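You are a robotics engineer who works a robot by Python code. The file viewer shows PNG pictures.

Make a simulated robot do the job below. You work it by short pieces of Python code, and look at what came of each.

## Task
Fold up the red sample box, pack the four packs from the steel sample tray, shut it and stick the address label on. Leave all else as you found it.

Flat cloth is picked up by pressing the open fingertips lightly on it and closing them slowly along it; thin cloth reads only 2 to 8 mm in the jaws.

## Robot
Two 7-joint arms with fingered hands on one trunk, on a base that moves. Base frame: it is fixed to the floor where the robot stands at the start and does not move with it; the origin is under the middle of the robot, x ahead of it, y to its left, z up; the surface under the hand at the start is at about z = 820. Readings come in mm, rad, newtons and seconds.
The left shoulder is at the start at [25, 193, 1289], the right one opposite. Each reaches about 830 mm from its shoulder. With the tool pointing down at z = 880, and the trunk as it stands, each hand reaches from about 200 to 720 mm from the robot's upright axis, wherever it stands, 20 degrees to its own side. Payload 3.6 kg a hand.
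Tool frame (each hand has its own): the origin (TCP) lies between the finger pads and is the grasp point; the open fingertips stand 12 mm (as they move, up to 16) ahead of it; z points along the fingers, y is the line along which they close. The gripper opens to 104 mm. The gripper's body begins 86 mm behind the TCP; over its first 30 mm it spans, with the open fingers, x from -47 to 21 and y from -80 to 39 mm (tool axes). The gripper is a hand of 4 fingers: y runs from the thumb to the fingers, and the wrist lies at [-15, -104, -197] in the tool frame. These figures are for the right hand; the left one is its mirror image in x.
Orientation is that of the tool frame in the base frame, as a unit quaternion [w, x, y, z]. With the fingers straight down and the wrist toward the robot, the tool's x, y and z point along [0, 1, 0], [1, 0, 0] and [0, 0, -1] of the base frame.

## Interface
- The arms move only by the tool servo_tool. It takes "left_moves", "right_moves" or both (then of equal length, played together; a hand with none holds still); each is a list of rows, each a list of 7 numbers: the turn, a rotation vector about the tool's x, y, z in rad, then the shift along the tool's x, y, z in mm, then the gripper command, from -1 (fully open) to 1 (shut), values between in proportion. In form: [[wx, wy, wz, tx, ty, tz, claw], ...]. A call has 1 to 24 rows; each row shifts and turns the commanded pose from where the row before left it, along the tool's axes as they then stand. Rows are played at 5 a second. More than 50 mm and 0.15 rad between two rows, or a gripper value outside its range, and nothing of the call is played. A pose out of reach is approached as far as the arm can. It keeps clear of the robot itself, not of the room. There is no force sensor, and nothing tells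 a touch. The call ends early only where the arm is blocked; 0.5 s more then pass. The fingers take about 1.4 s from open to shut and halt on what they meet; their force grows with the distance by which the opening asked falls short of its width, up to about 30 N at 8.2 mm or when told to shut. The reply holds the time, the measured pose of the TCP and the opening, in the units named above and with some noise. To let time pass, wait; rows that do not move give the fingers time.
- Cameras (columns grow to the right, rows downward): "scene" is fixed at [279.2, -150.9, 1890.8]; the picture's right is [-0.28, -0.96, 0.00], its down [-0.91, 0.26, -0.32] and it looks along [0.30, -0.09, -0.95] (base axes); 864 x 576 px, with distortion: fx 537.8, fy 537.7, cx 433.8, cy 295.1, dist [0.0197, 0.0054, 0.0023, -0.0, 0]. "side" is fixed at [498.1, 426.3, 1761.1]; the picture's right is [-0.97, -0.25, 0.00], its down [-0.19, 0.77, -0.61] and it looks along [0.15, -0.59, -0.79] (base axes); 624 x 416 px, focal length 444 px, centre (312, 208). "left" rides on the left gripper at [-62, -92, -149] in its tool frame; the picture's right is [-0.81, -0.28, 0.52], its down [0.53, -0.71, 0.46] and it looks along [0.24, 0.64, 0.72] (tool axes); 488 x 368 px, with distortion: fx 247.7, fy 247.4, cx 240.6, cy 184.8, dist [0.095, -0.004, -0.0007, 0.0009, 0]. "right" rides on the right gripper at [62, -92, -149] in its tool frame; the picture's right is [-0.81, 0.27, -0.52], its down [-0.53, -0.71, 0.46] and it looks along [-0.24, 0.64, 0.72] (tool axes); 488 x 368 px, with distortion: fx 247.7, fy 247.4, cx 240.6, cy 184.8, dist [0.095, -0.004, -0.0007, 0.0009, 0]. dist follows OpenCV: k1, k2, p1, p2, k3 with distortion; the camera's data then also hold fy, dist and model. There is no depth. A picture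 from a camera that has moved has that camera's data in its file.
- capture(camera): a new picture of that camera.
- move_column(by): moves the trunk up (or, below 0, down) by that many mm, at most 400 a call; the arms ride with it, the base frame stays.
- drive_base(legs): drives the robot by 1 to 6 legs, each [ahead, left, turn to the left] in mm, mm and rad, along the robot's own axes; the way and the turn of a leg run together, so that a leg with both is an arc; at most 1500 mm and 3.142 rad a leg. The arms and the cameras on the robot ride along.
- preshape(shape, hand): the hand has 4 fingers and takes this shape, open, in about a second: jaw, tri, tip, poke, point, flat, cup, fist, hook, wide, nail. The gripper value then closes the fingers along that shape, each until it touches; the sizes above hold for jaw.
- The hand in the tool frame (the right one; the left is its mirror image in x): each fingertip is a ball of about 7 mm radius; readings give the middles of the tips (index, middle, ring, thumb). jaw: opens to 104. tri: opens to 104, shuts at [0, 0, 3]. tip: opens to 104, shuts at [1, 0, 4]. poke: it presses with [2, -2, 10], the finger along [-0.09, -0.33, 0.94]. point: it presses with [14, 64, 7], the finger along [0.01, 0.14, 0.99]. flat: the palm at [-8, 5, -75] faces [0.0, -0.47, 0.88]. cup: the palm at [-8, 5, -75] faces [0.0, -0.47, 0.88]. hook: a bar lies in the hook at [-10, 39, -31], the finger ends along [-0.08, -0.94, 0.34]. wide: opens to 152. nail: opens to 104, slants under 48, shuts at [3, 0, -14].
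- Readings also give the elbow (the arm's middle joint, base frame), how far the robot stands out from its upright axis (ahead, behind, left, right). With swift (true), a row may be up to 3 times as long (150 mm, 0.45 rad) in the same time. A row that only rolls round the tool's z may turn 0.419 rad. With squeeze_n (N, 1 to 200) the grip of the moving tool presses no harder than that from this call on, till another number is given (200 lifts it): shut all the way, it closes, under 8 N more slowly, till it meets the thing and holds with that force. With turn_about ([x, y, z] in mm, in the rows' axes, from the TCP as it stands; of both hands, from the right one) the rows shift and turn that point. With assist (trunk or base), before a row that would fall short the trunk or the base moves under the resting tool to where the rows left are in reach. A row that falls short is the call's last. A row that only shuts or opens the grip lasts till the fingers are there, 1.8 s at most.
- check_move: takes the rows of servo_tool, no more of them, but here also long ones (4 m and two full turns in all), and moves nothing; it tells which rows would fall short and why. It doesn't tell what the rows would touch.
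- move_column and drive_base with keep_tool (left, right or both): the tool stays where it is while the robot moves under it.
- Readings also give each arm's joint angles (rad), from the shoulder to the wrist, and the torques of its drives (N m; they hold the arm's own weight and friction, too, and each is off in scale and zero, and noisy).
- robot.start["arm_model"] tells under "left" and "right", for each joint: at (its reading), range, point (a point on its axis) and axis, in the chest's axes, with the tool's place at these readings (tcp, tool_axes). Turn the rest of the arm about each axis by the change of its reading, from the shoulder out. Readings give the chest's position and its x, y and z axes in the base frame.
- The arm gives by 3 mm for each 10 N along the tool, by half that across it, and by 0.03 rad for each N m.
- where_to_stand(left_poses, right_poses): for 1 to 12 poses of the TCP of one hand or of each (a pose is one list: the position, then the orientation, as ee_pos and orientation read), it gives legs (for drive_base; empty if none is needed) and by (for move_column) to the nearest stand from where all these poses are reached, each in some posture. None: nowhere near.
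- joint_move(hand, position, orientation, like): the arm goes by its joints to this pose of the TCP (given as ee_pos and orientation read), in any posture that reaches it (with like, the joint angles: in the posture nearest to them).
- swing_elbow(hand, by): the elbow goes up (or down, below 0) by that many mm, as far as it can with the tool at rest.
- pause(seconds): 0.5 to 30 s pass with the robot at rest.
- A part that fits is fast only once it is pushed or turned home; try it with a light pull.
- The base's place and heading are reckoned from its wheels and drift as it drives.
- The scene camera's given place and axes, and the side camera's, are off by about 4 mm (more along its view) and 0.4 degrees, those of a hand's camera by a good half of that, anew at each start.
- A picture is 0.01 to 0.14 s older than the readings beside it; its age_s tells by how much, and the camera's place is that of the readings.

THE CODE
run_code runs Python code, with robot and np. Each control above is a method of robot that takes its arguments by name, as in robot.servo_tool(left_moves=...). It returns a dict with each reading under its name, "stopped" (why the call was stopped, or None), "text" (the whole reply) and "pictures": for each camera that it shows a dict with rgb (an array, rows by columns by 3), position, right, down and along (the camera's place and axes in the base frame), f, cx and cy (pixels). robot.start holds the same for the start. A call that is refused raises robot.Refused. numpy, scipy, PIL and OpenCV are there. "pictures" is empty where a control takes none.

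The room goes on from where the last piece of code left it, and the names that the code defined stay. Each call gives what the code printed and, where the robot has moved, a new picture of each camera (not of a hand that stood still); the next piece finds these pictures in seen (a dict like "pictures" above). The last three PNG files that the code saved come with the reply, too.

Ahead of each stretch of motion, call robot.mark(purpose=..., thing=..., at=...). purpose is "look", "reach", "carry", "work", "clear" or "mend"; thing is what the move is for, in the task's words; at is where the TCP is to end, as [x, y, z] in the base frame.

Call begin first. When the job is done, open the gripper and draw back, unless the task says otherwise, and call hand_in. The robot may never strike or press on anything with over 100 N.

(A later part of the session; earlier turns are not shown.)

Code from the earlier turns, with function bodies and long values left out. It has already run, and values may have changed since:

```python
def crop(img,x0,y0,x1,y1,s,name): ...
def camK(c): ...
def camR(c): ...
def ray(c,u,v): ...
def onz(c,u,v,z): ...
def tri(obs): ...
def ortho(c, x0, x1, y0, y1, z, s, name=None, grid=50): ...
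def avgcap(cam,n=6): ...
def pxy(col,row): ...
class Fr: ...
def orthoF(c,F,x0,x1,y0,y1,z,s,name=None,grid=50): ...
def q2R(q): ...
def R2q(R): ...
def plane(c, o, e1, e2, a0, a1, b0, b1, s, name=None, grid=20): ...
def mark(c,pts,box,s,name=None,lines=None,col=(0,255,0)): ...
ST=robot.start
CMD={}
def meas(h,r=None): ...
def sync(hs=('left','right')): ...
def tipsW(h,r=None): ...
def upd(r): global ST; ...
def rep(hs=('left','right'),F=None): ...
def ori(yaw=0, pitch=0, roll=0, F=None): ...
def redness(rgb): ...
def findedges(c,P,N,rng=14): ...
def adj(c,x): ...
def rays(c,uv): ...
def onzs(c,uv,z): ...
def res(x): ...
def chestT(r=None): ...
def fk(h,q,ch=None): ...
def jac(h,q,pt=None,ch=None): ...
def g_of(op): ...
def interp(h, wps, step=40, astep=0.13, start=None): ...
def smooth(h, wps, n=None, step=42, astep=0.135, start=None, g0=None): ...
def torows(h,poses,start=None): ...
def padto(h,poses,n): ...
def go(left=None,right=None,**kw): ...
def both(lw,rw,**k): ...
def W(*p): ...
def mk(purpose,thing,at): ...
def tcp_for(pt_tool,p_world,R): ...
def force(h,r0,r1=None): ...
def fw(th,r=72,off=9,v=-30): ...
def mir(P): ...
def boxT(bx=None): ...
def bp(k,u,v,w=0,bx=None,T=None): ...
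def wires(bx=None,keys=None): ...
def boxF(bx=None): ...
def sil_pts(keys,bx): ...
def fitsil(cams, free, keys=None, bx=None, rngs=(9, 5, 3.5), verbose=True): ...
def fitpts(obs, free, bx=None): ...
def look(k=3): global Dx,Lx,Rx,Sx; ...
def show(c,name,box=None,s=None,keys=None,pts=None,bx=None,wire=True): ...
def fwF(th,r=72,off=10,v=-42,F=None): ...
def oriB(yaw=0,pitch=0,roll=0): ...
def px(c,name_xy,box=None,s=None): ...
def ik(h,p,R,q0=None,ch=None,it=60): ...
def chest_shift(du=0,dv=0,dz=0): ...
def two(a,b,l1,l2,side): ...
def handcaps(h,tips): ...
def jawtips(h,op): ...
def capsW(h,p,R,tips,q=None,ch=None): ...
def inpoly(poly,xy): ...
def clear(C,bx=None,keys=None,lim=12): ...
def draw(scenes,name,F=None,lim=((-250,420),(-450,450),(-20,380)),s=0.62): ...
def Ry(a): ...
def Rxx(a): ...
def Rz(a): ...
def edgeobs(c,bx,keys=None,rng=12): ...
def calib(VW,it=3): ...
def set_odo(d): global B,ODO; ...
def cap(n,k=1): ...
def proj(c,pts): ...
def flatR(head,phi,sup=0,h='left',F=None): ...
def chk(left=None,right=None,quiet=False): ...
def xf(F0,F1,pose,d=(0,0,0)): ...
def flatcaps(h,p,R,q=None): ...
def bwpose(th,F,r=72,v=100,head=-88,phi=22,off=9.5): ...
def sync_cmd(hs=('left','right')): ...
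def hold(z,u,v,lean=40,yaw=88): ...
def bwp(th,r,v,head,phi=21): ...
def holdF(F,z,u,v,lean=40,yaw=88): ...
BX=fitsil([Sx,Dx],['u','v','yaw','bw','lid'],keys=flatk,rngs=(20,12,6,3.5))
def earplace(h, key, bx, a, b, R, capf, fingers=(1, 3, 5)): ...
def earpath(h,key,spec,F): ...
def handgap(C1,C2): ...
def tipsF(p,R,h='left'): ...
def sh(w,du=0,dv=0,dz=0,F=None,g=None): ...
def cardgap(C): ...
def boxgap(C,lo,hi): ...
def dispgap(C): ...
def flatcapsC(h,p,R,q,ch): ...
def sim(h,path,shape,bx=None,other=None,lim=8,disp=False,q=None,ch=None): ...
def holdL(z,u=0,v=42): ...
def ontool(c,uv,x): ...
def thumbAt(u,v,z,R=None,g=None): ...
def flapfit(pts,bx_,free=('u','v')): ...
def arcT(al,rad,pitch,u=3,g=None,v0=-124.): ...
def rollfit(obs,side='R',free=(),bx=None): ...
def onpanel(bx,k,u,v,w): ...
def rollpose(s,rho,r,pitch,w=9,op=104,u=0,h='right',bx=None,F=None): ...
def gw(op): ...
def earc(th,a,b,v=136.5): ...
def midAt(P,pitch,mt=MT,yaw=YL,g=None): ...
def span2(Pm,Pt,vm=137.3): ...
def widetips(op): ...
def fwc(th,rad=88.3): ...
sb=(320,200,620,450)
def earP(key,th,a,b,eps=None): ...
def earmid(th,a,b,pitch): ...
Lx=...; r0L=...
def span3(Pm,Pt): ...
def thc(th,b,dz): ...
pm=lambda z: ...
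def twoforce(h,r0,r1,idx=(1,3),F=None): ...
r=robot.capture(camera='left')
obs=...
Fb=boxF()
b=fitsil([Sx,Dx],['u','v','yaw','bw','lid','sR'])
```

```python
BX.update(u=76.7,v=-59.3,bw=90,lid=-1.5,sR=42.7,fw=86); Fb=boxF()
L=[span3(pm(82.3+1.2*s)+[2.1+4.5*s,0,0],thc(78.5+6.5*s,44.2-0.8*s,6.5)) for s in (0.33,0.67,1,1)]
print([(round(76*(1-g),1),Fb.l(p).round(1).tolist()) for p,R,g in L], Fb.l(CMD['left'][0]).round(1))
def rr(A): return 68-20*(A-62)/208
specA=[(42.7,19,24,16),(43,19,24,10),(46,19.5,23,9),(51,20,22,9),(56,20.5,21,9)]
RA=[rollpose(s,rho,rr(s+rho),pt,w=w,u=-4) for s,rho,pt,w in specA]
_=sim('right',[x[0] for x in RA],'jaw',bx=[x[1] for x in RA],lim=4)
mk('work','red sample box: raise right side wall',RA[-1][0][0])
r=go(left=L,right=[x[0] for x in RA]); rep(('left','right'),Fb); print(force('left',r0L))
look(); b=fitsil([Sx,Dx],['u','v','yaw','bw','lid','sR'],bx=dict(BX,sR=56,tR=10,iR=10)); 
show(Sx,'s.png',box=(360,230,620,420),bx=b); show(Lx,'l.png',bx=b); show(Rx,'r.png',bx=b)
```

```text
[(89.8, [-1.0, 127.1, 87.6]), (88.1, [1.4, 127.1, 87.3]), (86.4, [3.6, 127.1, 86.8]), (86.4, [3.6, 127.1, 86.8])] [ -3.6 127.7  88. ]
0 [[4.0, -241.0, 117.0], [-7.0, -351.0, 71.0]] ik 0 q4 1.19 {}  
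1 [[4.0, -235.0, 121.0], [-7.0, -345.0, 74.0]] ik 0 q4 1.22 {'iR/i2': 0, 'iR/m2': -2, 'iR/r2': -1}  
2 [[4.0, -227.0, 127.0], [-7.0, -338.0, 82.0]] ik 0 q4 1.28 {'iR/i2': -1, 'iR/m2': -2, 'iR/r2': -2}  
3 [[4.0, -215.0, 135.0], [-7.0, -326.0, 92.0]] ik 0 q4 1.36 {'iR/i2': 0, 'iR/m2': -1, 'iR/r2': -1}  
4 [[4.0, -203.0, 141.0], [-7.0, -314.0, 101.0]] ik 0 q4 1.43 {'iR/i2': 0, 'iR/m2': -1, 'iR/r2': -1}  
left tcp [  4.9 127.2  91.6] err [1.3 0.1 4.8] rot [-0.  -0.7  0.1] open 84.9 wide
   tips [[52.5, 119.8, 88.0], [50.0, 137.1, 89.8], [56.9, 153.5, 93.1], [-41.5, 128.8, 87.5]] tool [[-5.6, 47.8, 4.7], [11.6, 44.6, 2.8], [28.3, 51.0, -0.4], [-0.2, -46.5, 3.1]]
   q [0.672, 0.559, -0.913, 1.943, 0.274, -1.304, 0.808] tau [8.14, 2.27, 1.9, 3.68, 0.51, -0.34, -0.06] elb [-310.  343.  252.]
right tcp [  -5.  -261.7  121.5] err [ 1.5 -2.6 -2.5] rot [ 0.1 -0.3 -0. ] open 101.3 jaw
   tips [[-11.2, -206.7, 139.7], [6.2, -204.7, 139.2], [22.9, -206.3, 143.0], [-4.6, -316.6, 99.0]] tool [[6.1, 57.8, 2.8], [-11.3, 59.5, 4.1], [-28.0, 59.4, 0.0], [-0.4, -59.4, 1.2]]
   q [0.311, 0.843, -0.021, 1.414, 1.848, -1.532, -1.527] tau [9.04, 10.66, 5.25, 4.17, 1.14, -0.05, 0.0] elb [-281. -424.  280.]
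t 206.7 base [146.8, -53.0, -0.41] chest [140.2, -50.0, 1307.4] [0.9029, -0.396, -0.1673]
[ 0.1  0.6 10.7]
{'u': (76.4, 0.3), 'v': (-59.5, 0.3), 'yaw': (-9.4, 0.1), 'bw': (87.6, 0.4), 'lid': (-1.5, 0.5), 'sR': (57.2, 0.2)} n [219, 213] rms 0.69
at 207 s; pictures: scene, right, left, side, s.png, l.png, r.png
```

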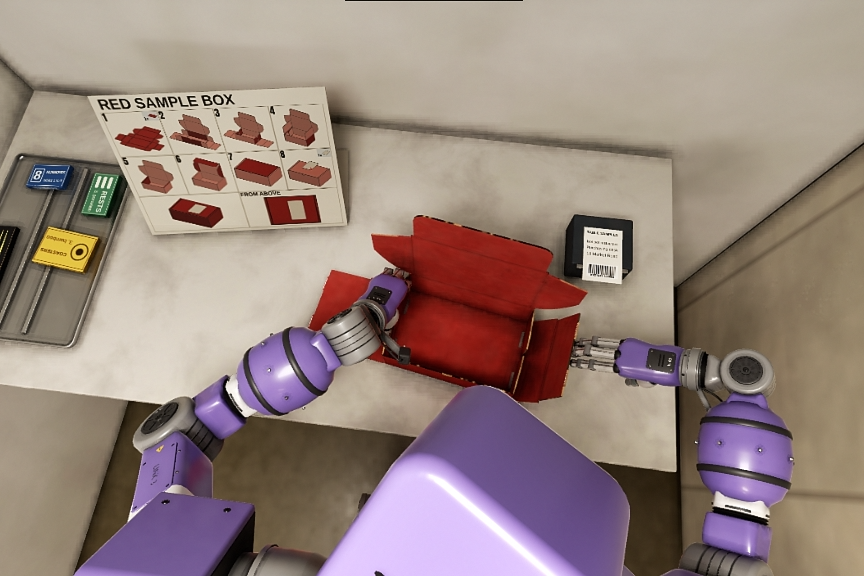

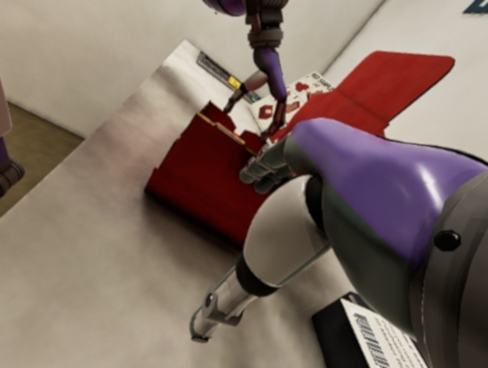

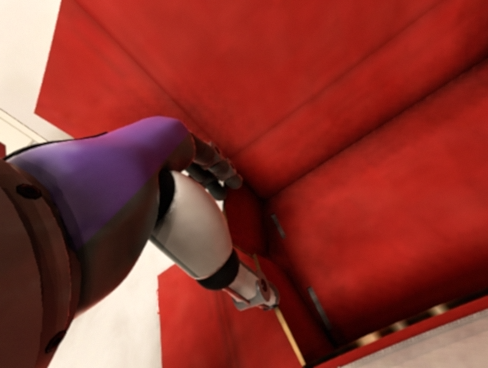

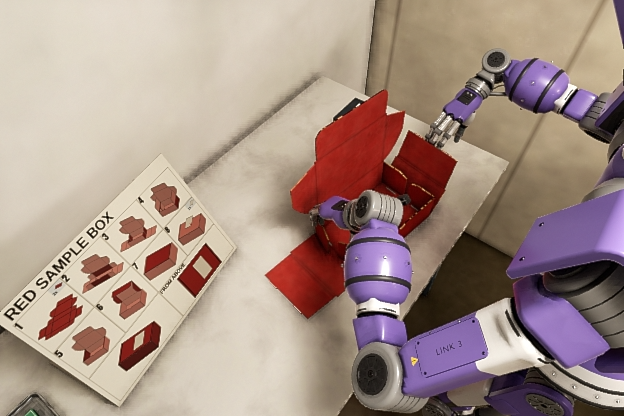

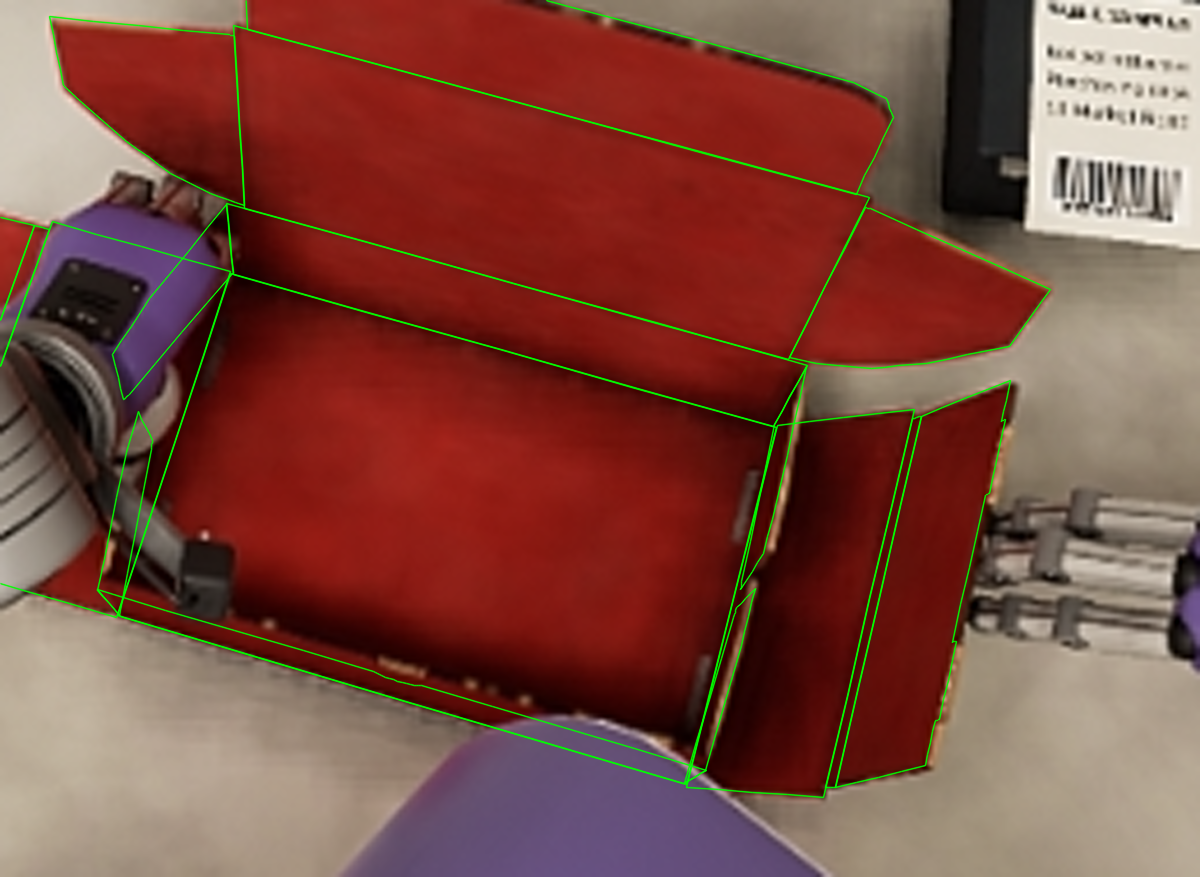

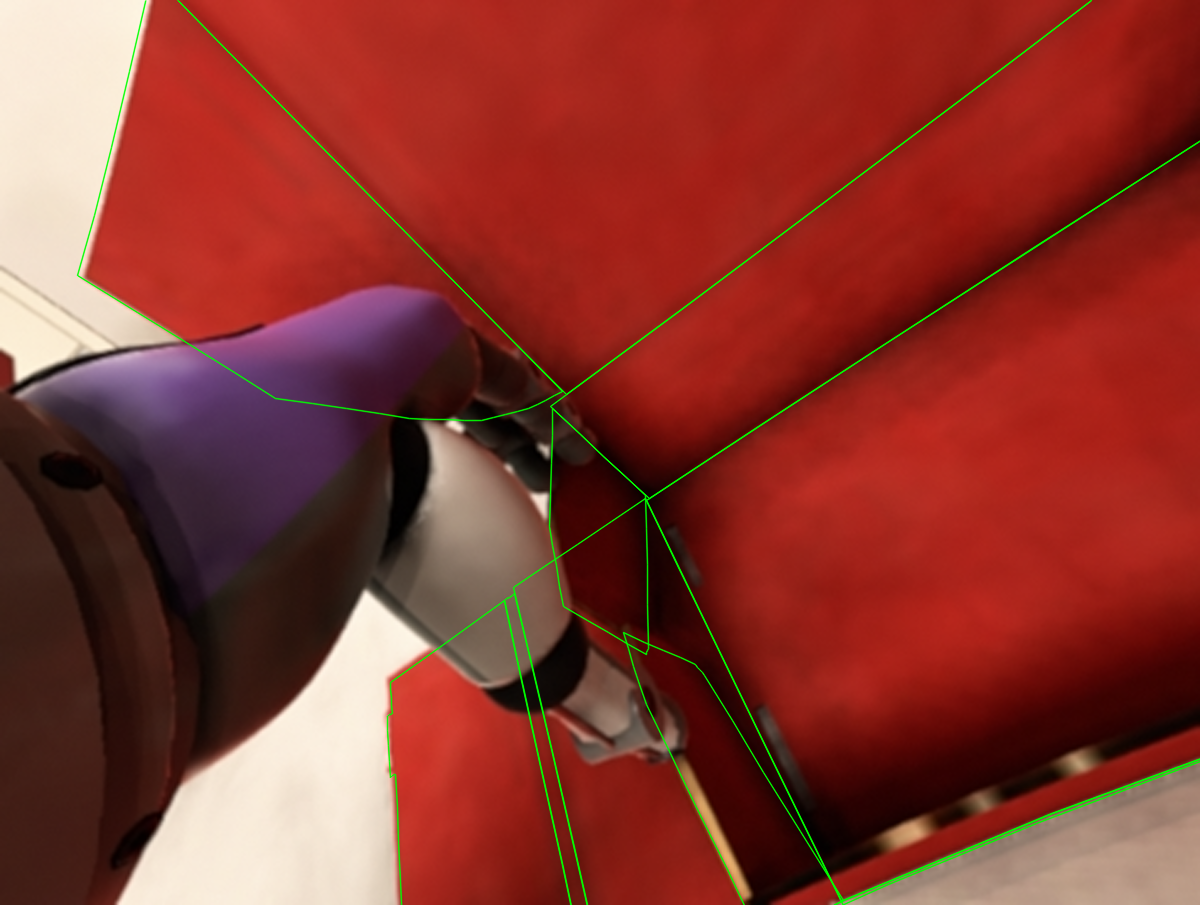

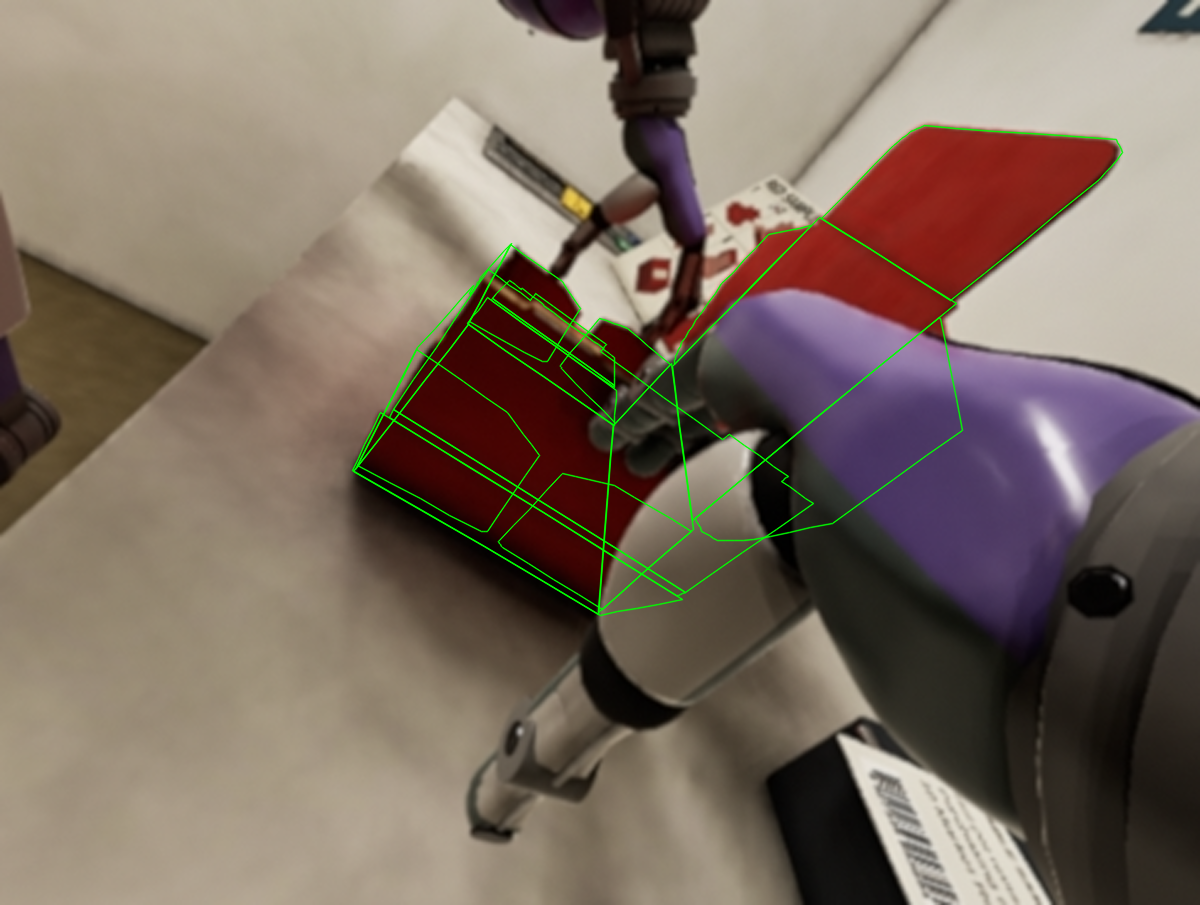

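```python
BX.update(u=76.4,v=-59.5,bw=87.6,fw=88.5); Fb=boxF()
spec=[(60,22,20),(66,25,18),(72,28,16),(78,32,14),(83,37,12),(87,44,10),(88.5,53,8),(88.5,60,7)]
RA=[rollpose(s,rho,rr(s+rho),pt,u=-4) for s,rho,pt in spec]
_=sim('right',[x[0] for x in RA][-3:],'jaw',bx=[x[1] for x in RA][-3:],lim=15)
r0R=ST
r=go(right=[x[0] for x in RA]); rep(('left','right'),Fb); print(force('left',r0L))
look(); b=fitsil([Sx,Dx],['u','v','yaw','bw','lid'],bx=RA[-1][1]); 
show(Sx,'s.png',box=(360,230,620,420),bx=b); show(Dx,'d.png',box=(340,110,500,270),bx=b); show(Rx,'r.png',bx=b)
```

```text
0 [[5.0, -96.0, 146.0], [-7.0, -214.0, 127.0]] ik 0 q4 1.76 {'iR/i2': 0, 'iR/m2': -1, 'iR/r2': 2}  
1 [[5.0, -85.0, 138.0], [-6.0, -203.0, 123.0]] ik 0 q4 1.77 {'iR/i2': 0, 'iR/m2': -1, 'iR/r2': 2}  
2 [[4.0, -80.0, 132.0], [-7.0, -199.0, 119.0]] ik 0 q4 1.77 {'iR/i2': 0, 'iR/m2': -1, 'iR/r2': 2}  
left tcp [  4.7 127.1  93.3] err [ 0.8 -0.3  6.5] rot [ 0.1 -0.8  0.1] open 84.1 wide
   tips [[54.8, 118.7, 89.9], [51.9, 137.0, 91.8], [56.7, 153.4, 94.9], [-44.3, 129.0, 89.4]] tool [[-6.4, 50.3, 4.6], [11.8, 46.7, 2.6], [28.3, 51.0, -0.4], [0.0, -49.1, 2.8]]
   q [0.674, 0.559, -0.911, 1.944, 0.274, -1.306, 0.806] tau [6.6, 2.65, 1.82, 2.63, 0.56, -0.19, 0.1] elb [-311.  343.  248.]
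right tcp [  -5.8 -143.7  127.5] err [ 0.7 -4.5 -1.3] rot [ 0.4 -0.2 -0.1] open 100.2 jaw
   tips [[-11.8, -86.0, 132.1], [4.4, -85.9, 131.7], [22.2, -84.8, 135.2], [-5.5, -202.4, 118.7]] tool [[6.1, 57.8, 2.8], [-10.1, 57.8, 3.3], [-28.0, 59.4, 0.0], [-0.4, -59.4, 1.2]]
   q [0.461, 0.768, -0.311, 1.766, 1.492, -1.368, -1.044] tau [9.78, 7.5, 4.49, 4.64, 0.97, 0.37, -0.03] elb [-249. -396.  269.]
t 209.1 base [146.8, -53.0, -0.41] chest [140.2, -50.1, 1307.2] [0.9027, -0.3959, -0.1685]
[-2.6  2.  15.5]
{'u': (76.7, 0.3), 'v': (-59.1, 0.4), 'yaw': (-9.4, 0.1), 'bw': (87.0, 0.5), 'lid': (-1.7, 0.6)} n [133, 254] rms 0.85
at 209 s; pictures: scene, right, side, s.png, d.png, r.png
```

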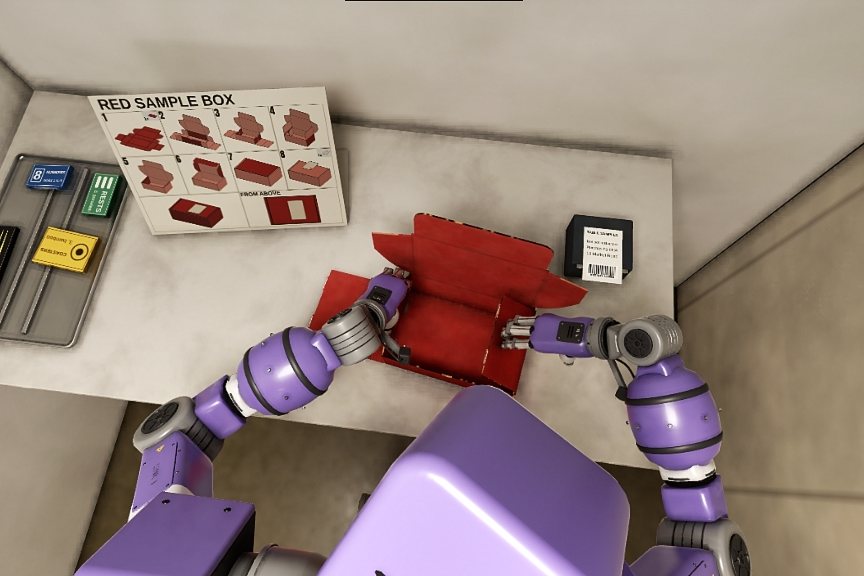

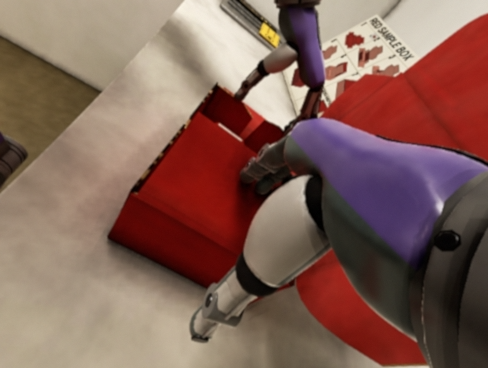

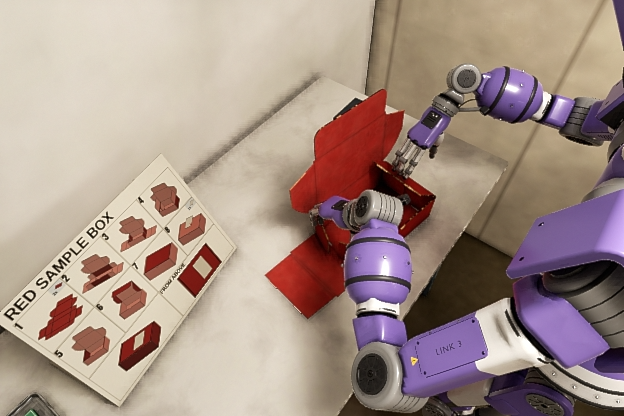

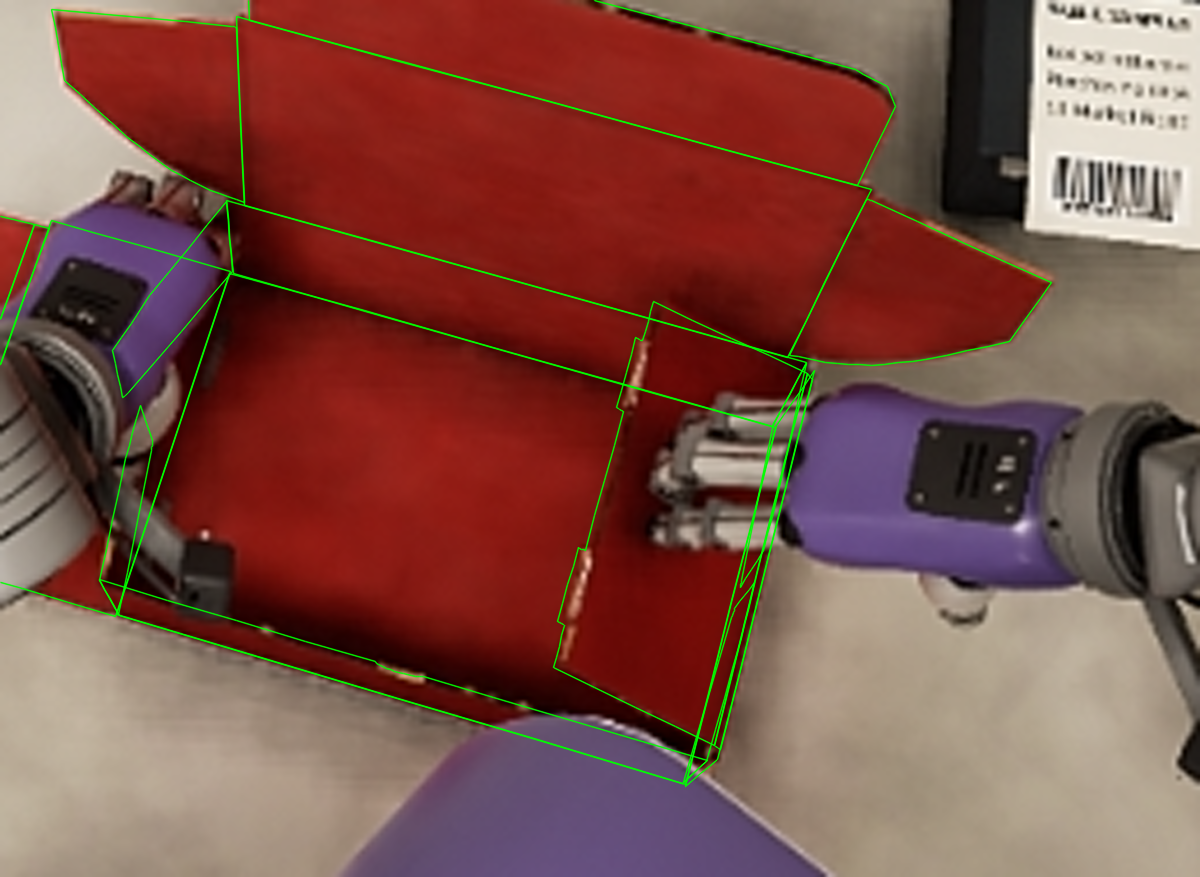

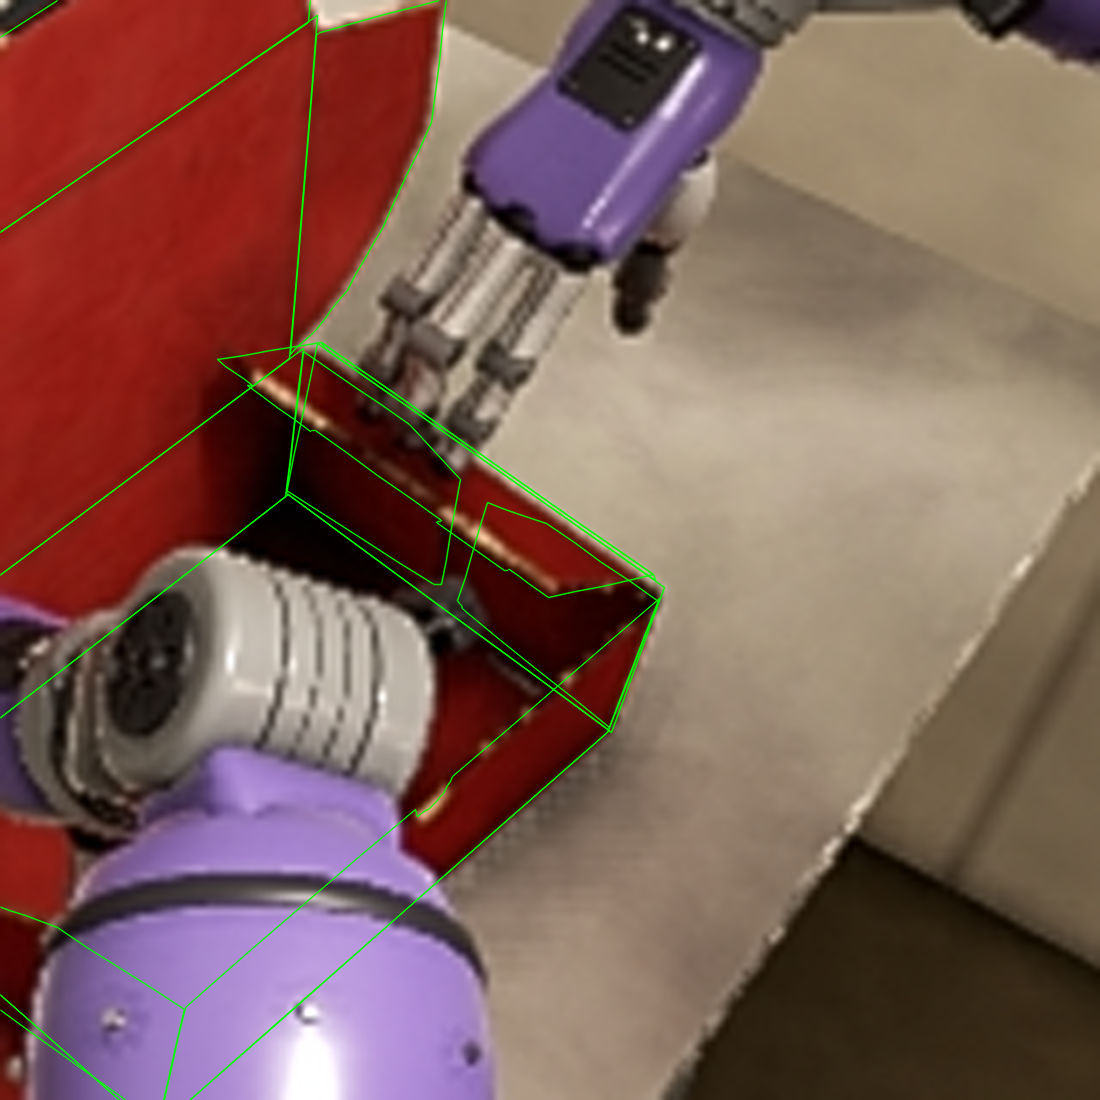

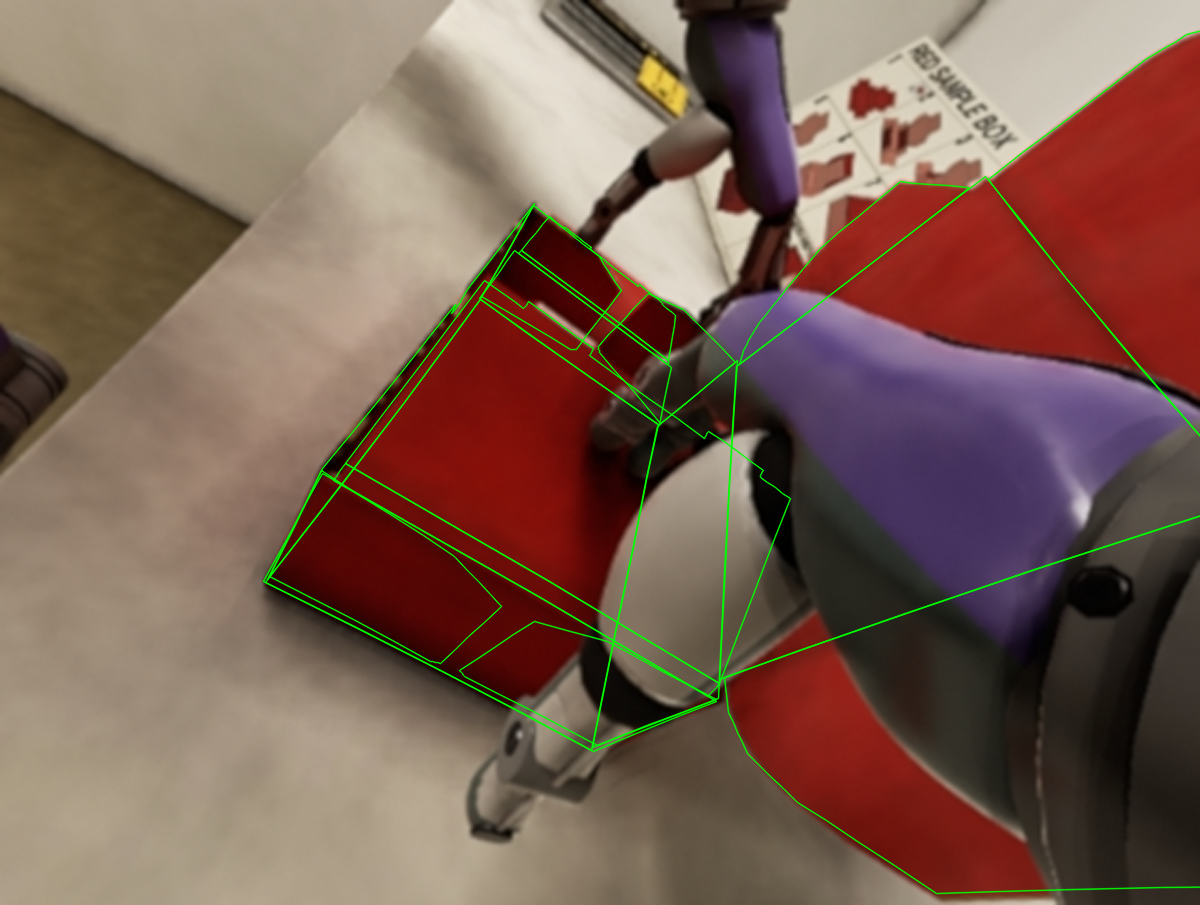

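```python
sync_cmd(('right',)); BX.update(u=76.6,v=-59.3,bw=87); Fb=boxF()
def closepose(s,rho,r,pitch,gap,h='right',u=-4,opmax=104,w=9):
    # opening chosen so the thumb stands 'gap' off the outer wall
    sg=-1 if h=='right' else 1; sd='R' if h=='right' else 'L'
    def f(op):
        (p,R,g),bb=rollpose(s,rho,r,pitch,w=w,op=op,u=u,h=h); T=boxT(bb)['s'+sd]
        return -((p+R@jawtips(h,op)[3]-T[1])@T[0])[2]-8.5-gap
    from scipy.optimize import brentq
    op=opmax if f(opmax)<0 else (0 if f(0)>0 else brentq(f,0,opmax))
    return rollpose(s,rho,r,pitch,w=w,op=op,u=u,h=h)
spec=[(88.5,68,6,48),(88.5,77,5,46),(88.5,86,4,42),(88.5,94,3,37),(88.5,101,2,31),(88.5,108,1,25),(88.5,114,0,19),(88.5,120,0,13),(88.5,125,0,8),(88.5,130,0,4),(88.5,134,0,2)]
RA=[closepose(s,rho,rr(s+rho),pt,gap) for s,rho,pt,gap in spec]
print([round(52*(1-x[0][2])) for x in RA])
_=sim('right',[x[0] for x in RA],'jaw',bx=[x[1] for x in RA],lim=10)
if chk(right=[x[0] for x in RA]):
    mk('work','red sample box: fold right inner wall over',RA[-1][0][0])
    r=go(right=[x[0] for x in RA]); rep(('left','right'),Fb); print(force('right',r0R))
    look(); b=fitsil([Sx,Dx],['u','v','yaw','bw','lid'],bx=RA[-1][1]); 
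    show(Sx,'s.png',box=(440,280,580,420),bx=b); show(Dx,'d.png',box=(350,130,470,250),bx=b); show(Rx,'r.png',bx=b)
```

```text
right cmd shift [-0.1 -2.  -1. ] 0.06
[97, 99, 97, 93, 86, 79, 72, 64, 57, 50, 46]
0 [[4.0, -76.0, 125.0], [-7.0, -187.0, 115.0]] ik 0 q4 1.77 {'iR/i2': 0, 'iR/m2': -1, 'iR/r2': 3}  
1 [[5.0, -72.0, 116.0], [-6.0, -185.0, 108.0]] ik 0 q4 1.77 {'iR/i2': 0, 'iR/m2': -1, 'iR/r2': 3}  
2 [[4.0, -69.0, 107.0], [-7.0, -181.0, 101.0]] ik 0 q4 1.76 {'iR/i2': 0, 'iR/m2': -1, 'iR/r2': 3}  
3 [[4.0, -68.0, 98.0], [-7.0, -175.0, 95.0]] ik 0 q4 1.75 {'iR/i2': 0, 'iR/m2': -1, 'iR/r2': 3}  
4 [[5.0, -68.0, 91.0], [-7.0, -169.0, 90.0]] ik 0 q4 1.74 {'iR/i2': 0, 'iR/m2': -1, 'iR/r2': 3}  
5 [[5.0, -69.0, 84.0], [-6.0, -163.0, 84.0]] ik 0 q4 1.73 {'iR/i2': 0, 'iR/m2': -1, 'iR/r2': 3}  
6 [[5.0, -70.0, 79.0], [-6.0, -157.0, 80.0]] ik 0 q4 1.73 {'iR/i2': 0, 'iR/m2': -1, 'iR/r2': 3}  
7 [[5.0, -72.0, 73.0], [-6.0, -151.0, 75.0]] ik 0 q4 1.72 {'iR/i2': 0, 'iR/m2': -1, 'iR/r2': 3}  
8 [[4.0, -74.0, 69.0], [-6.0, -146.0, 70.0]] ik 0 q4 1.71 {'efR/t2': 8, 'sR/t2': 7, 'iR/i2': 0, 'iR/m2': -1, 'iR/r2': 3}  
9 [[4.0, -76.0, 64.0], [-7.0, -142.0, 66.0]] ik 0 q4 1.7 {'efR/t2': 3, 'ebR/t2': 9, 'sR/t2': 3, 'iR/i2': 0, 'iR/m2': -1, 'iR/r2': 3}  
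10 [[4.0, -79.0, 61.0], [-7.0, -140.0, 63.0]] ik 0 q4 1.69 {'efR/t2': 1, 'ebR/t2': 8, 'sR/t2': 1, 'iR/i2': 0, 'iR/m2': -1, 'iR/r2': 3}  
every row is in reach
left tcp [  4.6 127.   93. ] err [ 0.9 -0.2  6.2] rot [-0.1 -0.3  0.1] open 85.0 wide
   tips [[54.6, 118.6, 89.2], [53.1, 137.6, 89.2], [56.6, 153.3, 94.1], [-45.3, 128.7, 88.9]] tool [[-6.4, 50.3, 4.6], [12.5, 48.0, 4.5], [28.3, 51.0, -0.4], [-0.2, -50.0, 3.3]]
   q [0.675, 0.557, -0.911, 1.943, 0.281, -1.307, 0.805] tau [7.0, 2.26, 1.4, 2.83, 0.35, -0.3, 0.05] elb [-310.  345.  249.]
right tcp [  -6.5 -108.5   64.5] err [-0.   0.  -0.8] rot [ 0.2 -0.2  0.2] open 45.9 jaw
   tips [[-12.2, -78.4, 60.5], [4.6, -76.4, 60.6], [19.6, -79.7, 64.0], [-6.6, -136.1, 61.9]] tool [[5.6, 30.2, 4.1], [-11.2, 32.1, 4.0], [-26.2, 28.7, 0.7], [0.2, -27.6, 2.5]]
   q [0.506, 0.656, -0.48, 1.689, 1.267, -1.314, -1.004] tau [10.0, 5.6, 3.91, 4.17, 0.15, 0.01, 0.04] elb [-239. -365.  248.]
t 211.8 base [146.8, -53.0, -0.41] chest [140.5, -49.9, 1307.1] [0.9027, -0.3959, -0.1687]
[-2.9 -2.1  7.1]
{'u': (76.8, 0.3), 'v': (-59.7, 0.3), 'yaw': (-9.4, 0.1), 'bw': (88.8, 0.5), 'lid': (-1.9, 0.6)} n [140, 251] rms 0.73
at 212 s; pictures: scene, right, side, s.png, d.png, r.png
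```

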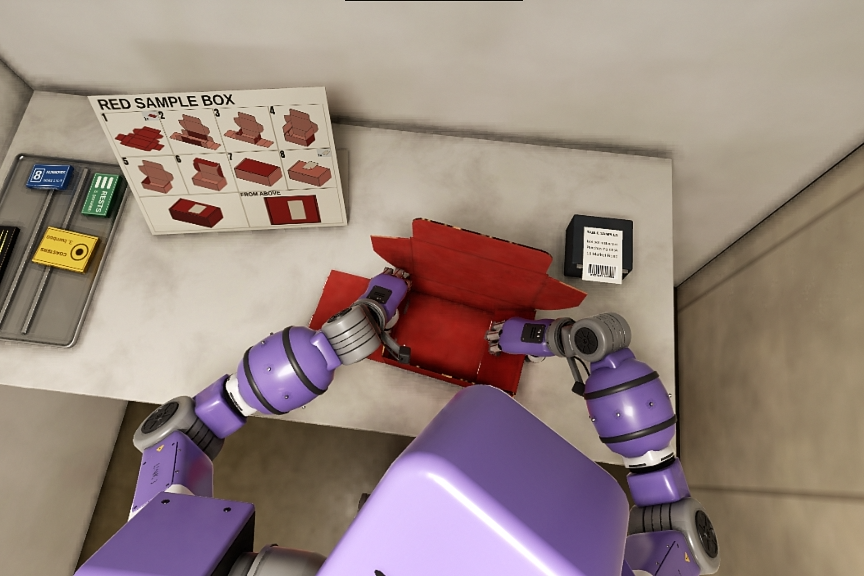

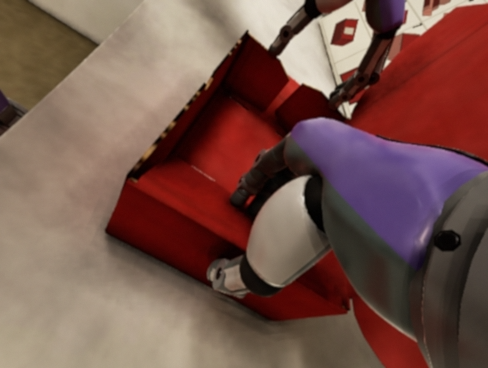

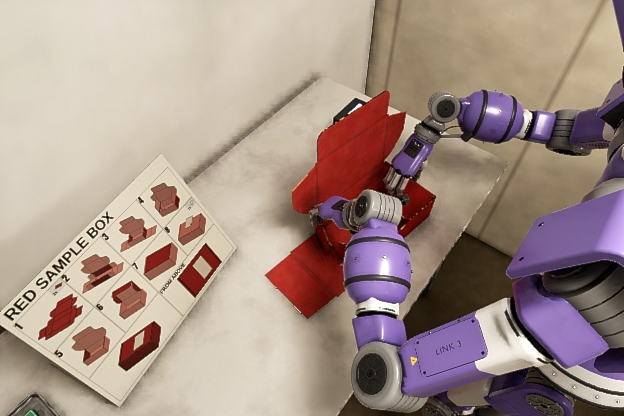

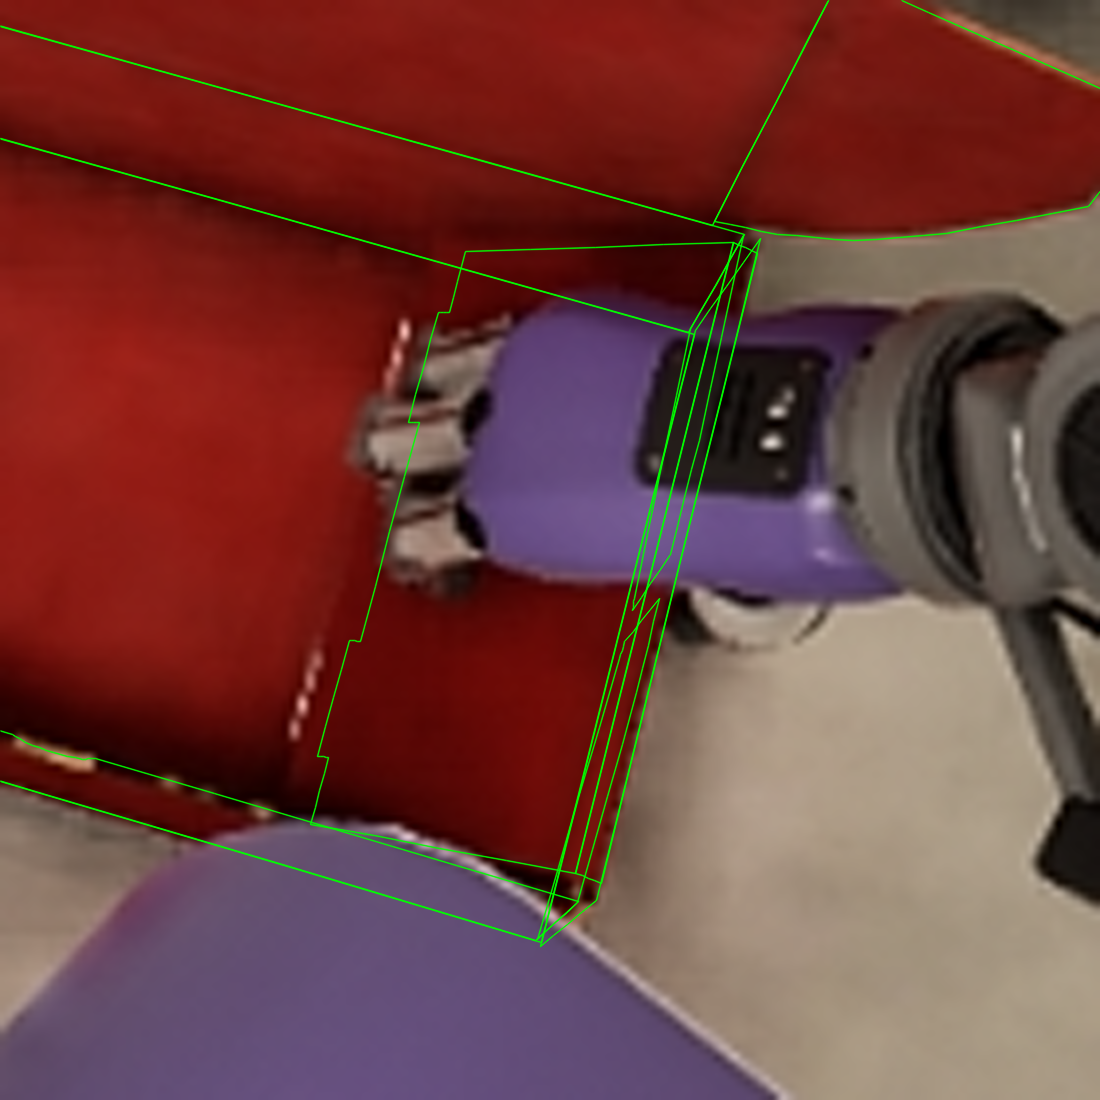

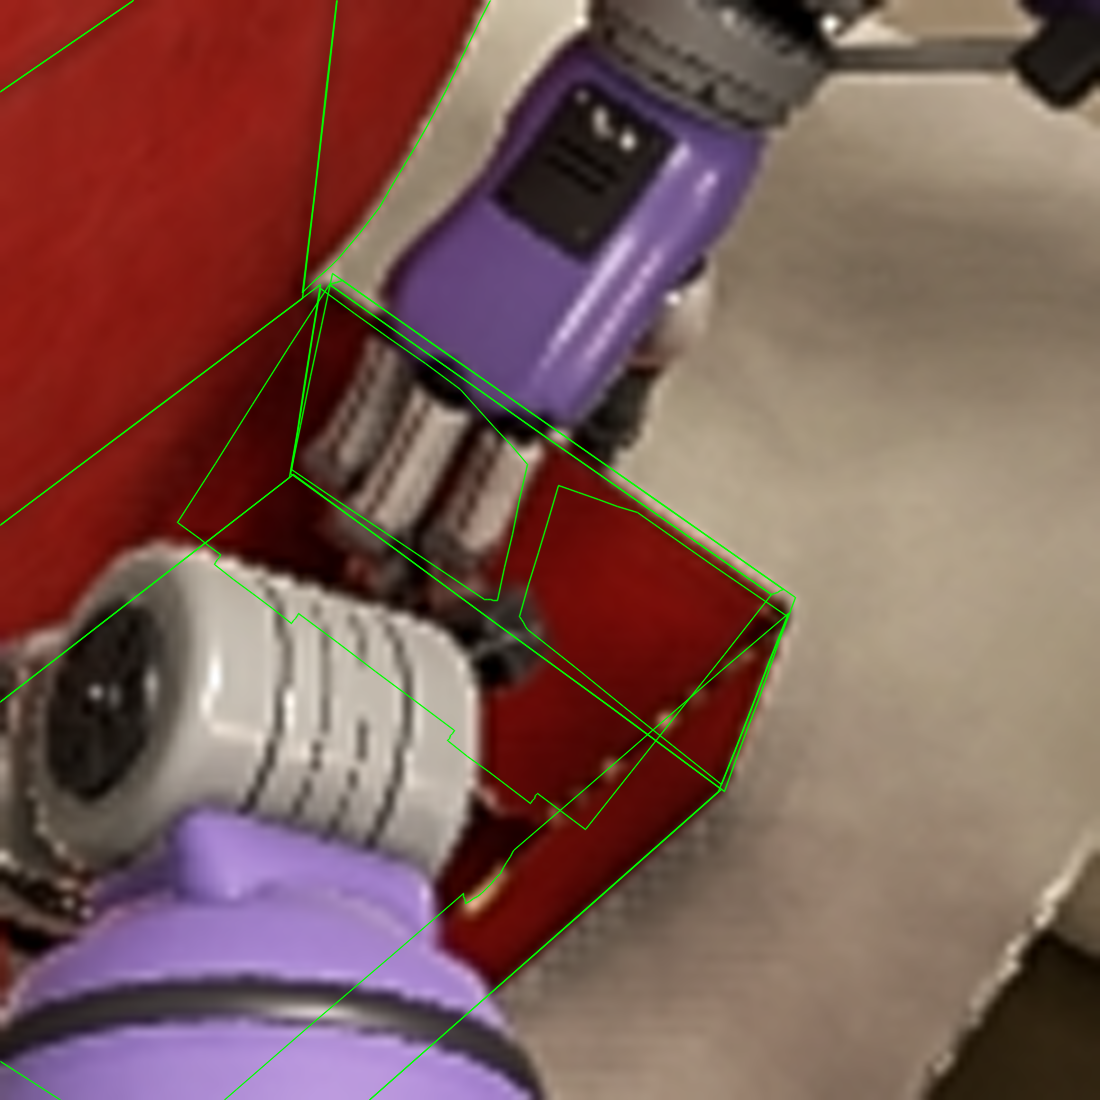

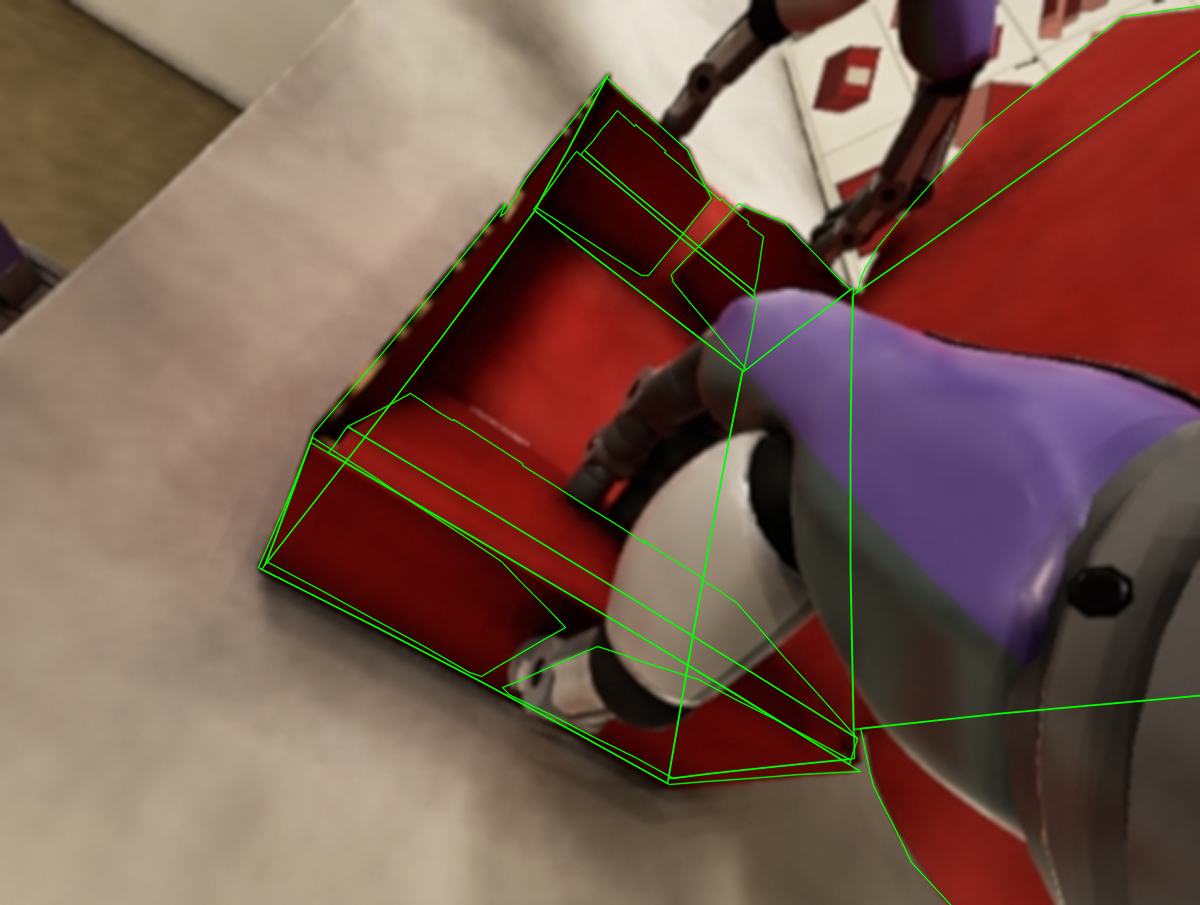

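```python
spec=[(89,139,0,1),(89.5,144,0,0),(89.5,149,0,0),(90,154,0,0),(90,159,0,0),(90,164,0,0),(90,168,0,0),(90,171,0,0)]
RA=[closepose(s,rho,rr(s+rho)-0.5,pt,gap) for s,rho,pt,gap in spec]
print([(round(52*(1-x[0][2])),Fb.l(x[0][0]).round(1).tolist()) for x in RA])
r=go(right=[x[0] for x in RA]); print(r['text'][:200]); rep(('left','right'),Fb); print(force('right',r0R))
look(); b=RA[-1][1]
show(Sx,'s.png',box=(440,280,580,420),bx=b); show(Lx,'l.png',bx=b); show(Rx,'r.png',bx=b)
```

```text
[(42, [-6.5, -109.2, 61.6]), (37, [-6.5, -109.8, 57.9]), (34, [-6.5, -111.4, 54.9]), (30, [-6.5, -112.8, 51.9]), (27, [-6.5, -114.7, 49.6]), (23, [-6.5, -116.7, 47.7]), (19, [-6.5, -118.3, 46.4]), (17, [-6.5, -119.5, 45.6])]
time: 213.9
left_ee_pos: [579.1, -160.7, 913.0]
left_orientation: [0.007, 0.887, 0.462, 0.003]
left_opening: 85.1
left_shape: wide
left_fingertips: [[-6.4, 50.3, 4.6], [12.5, 48.0, 4.5], [28.3, 51.0, 
left tcp [  4.5 126.8  93. ] err [ 0.8 -0.3  6.2] rot [-0.1 -0.3  0.1] open 85.1 wide
   tips [[54.6, 118.5, 89.2], [53.1, 137.4, 89.2], [56.6, 153.1, 94.1], [-45.4, 128.6, 88.9]] tool [[-6.4, 50.3, 4.6], [12.5, 48.0, 4.5], [28.3, 51.0, -0.4], [-0.2, -50.0, 3.3]]
   q [0.675, 0.557, -0.911, 1.943, 0.279, -1.307, 0.805] tau [7.29, 2.7, 1.83, 3.31, 0.48, -0.23, 0.0] elb [-310.  345.  249.]
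right tcp [  -7.4 -119.1   45.9] err [-0.9  0.4  0.3] rot [ 0.  -0.1  0.2] open 26.6 jaw
   tips [[-14.0, -100.3, 43.2], [3.7, -99.0, 43.3], [18.7, -98.9, 46.2], [-7.2, -134.6, 43.4]] tool [[6.5, 18.9, 2.7], [-11.2, 20.1, 2.6], [-26.2, 20.1, -0.2], [-0.2, -15.5, 2.5]]
   q [0.482, 0.66, -0.478, 1.641, 1.274, -1.286, -1.063] tau [10.43, 6.13, 4.06, 5.39, 0.62, 0.31, 0.03] elb [-241. -368.  248.]
t 213.9 base [146.8, -53.0, -0.41] chest [140.4, -50.1, 1307.1] [0.9026, -0.3959, -0.1688]
[-2.9 -3.   4.8]
at 214 s; pictures: scene, right, side, s.png, l.png, r.png
```

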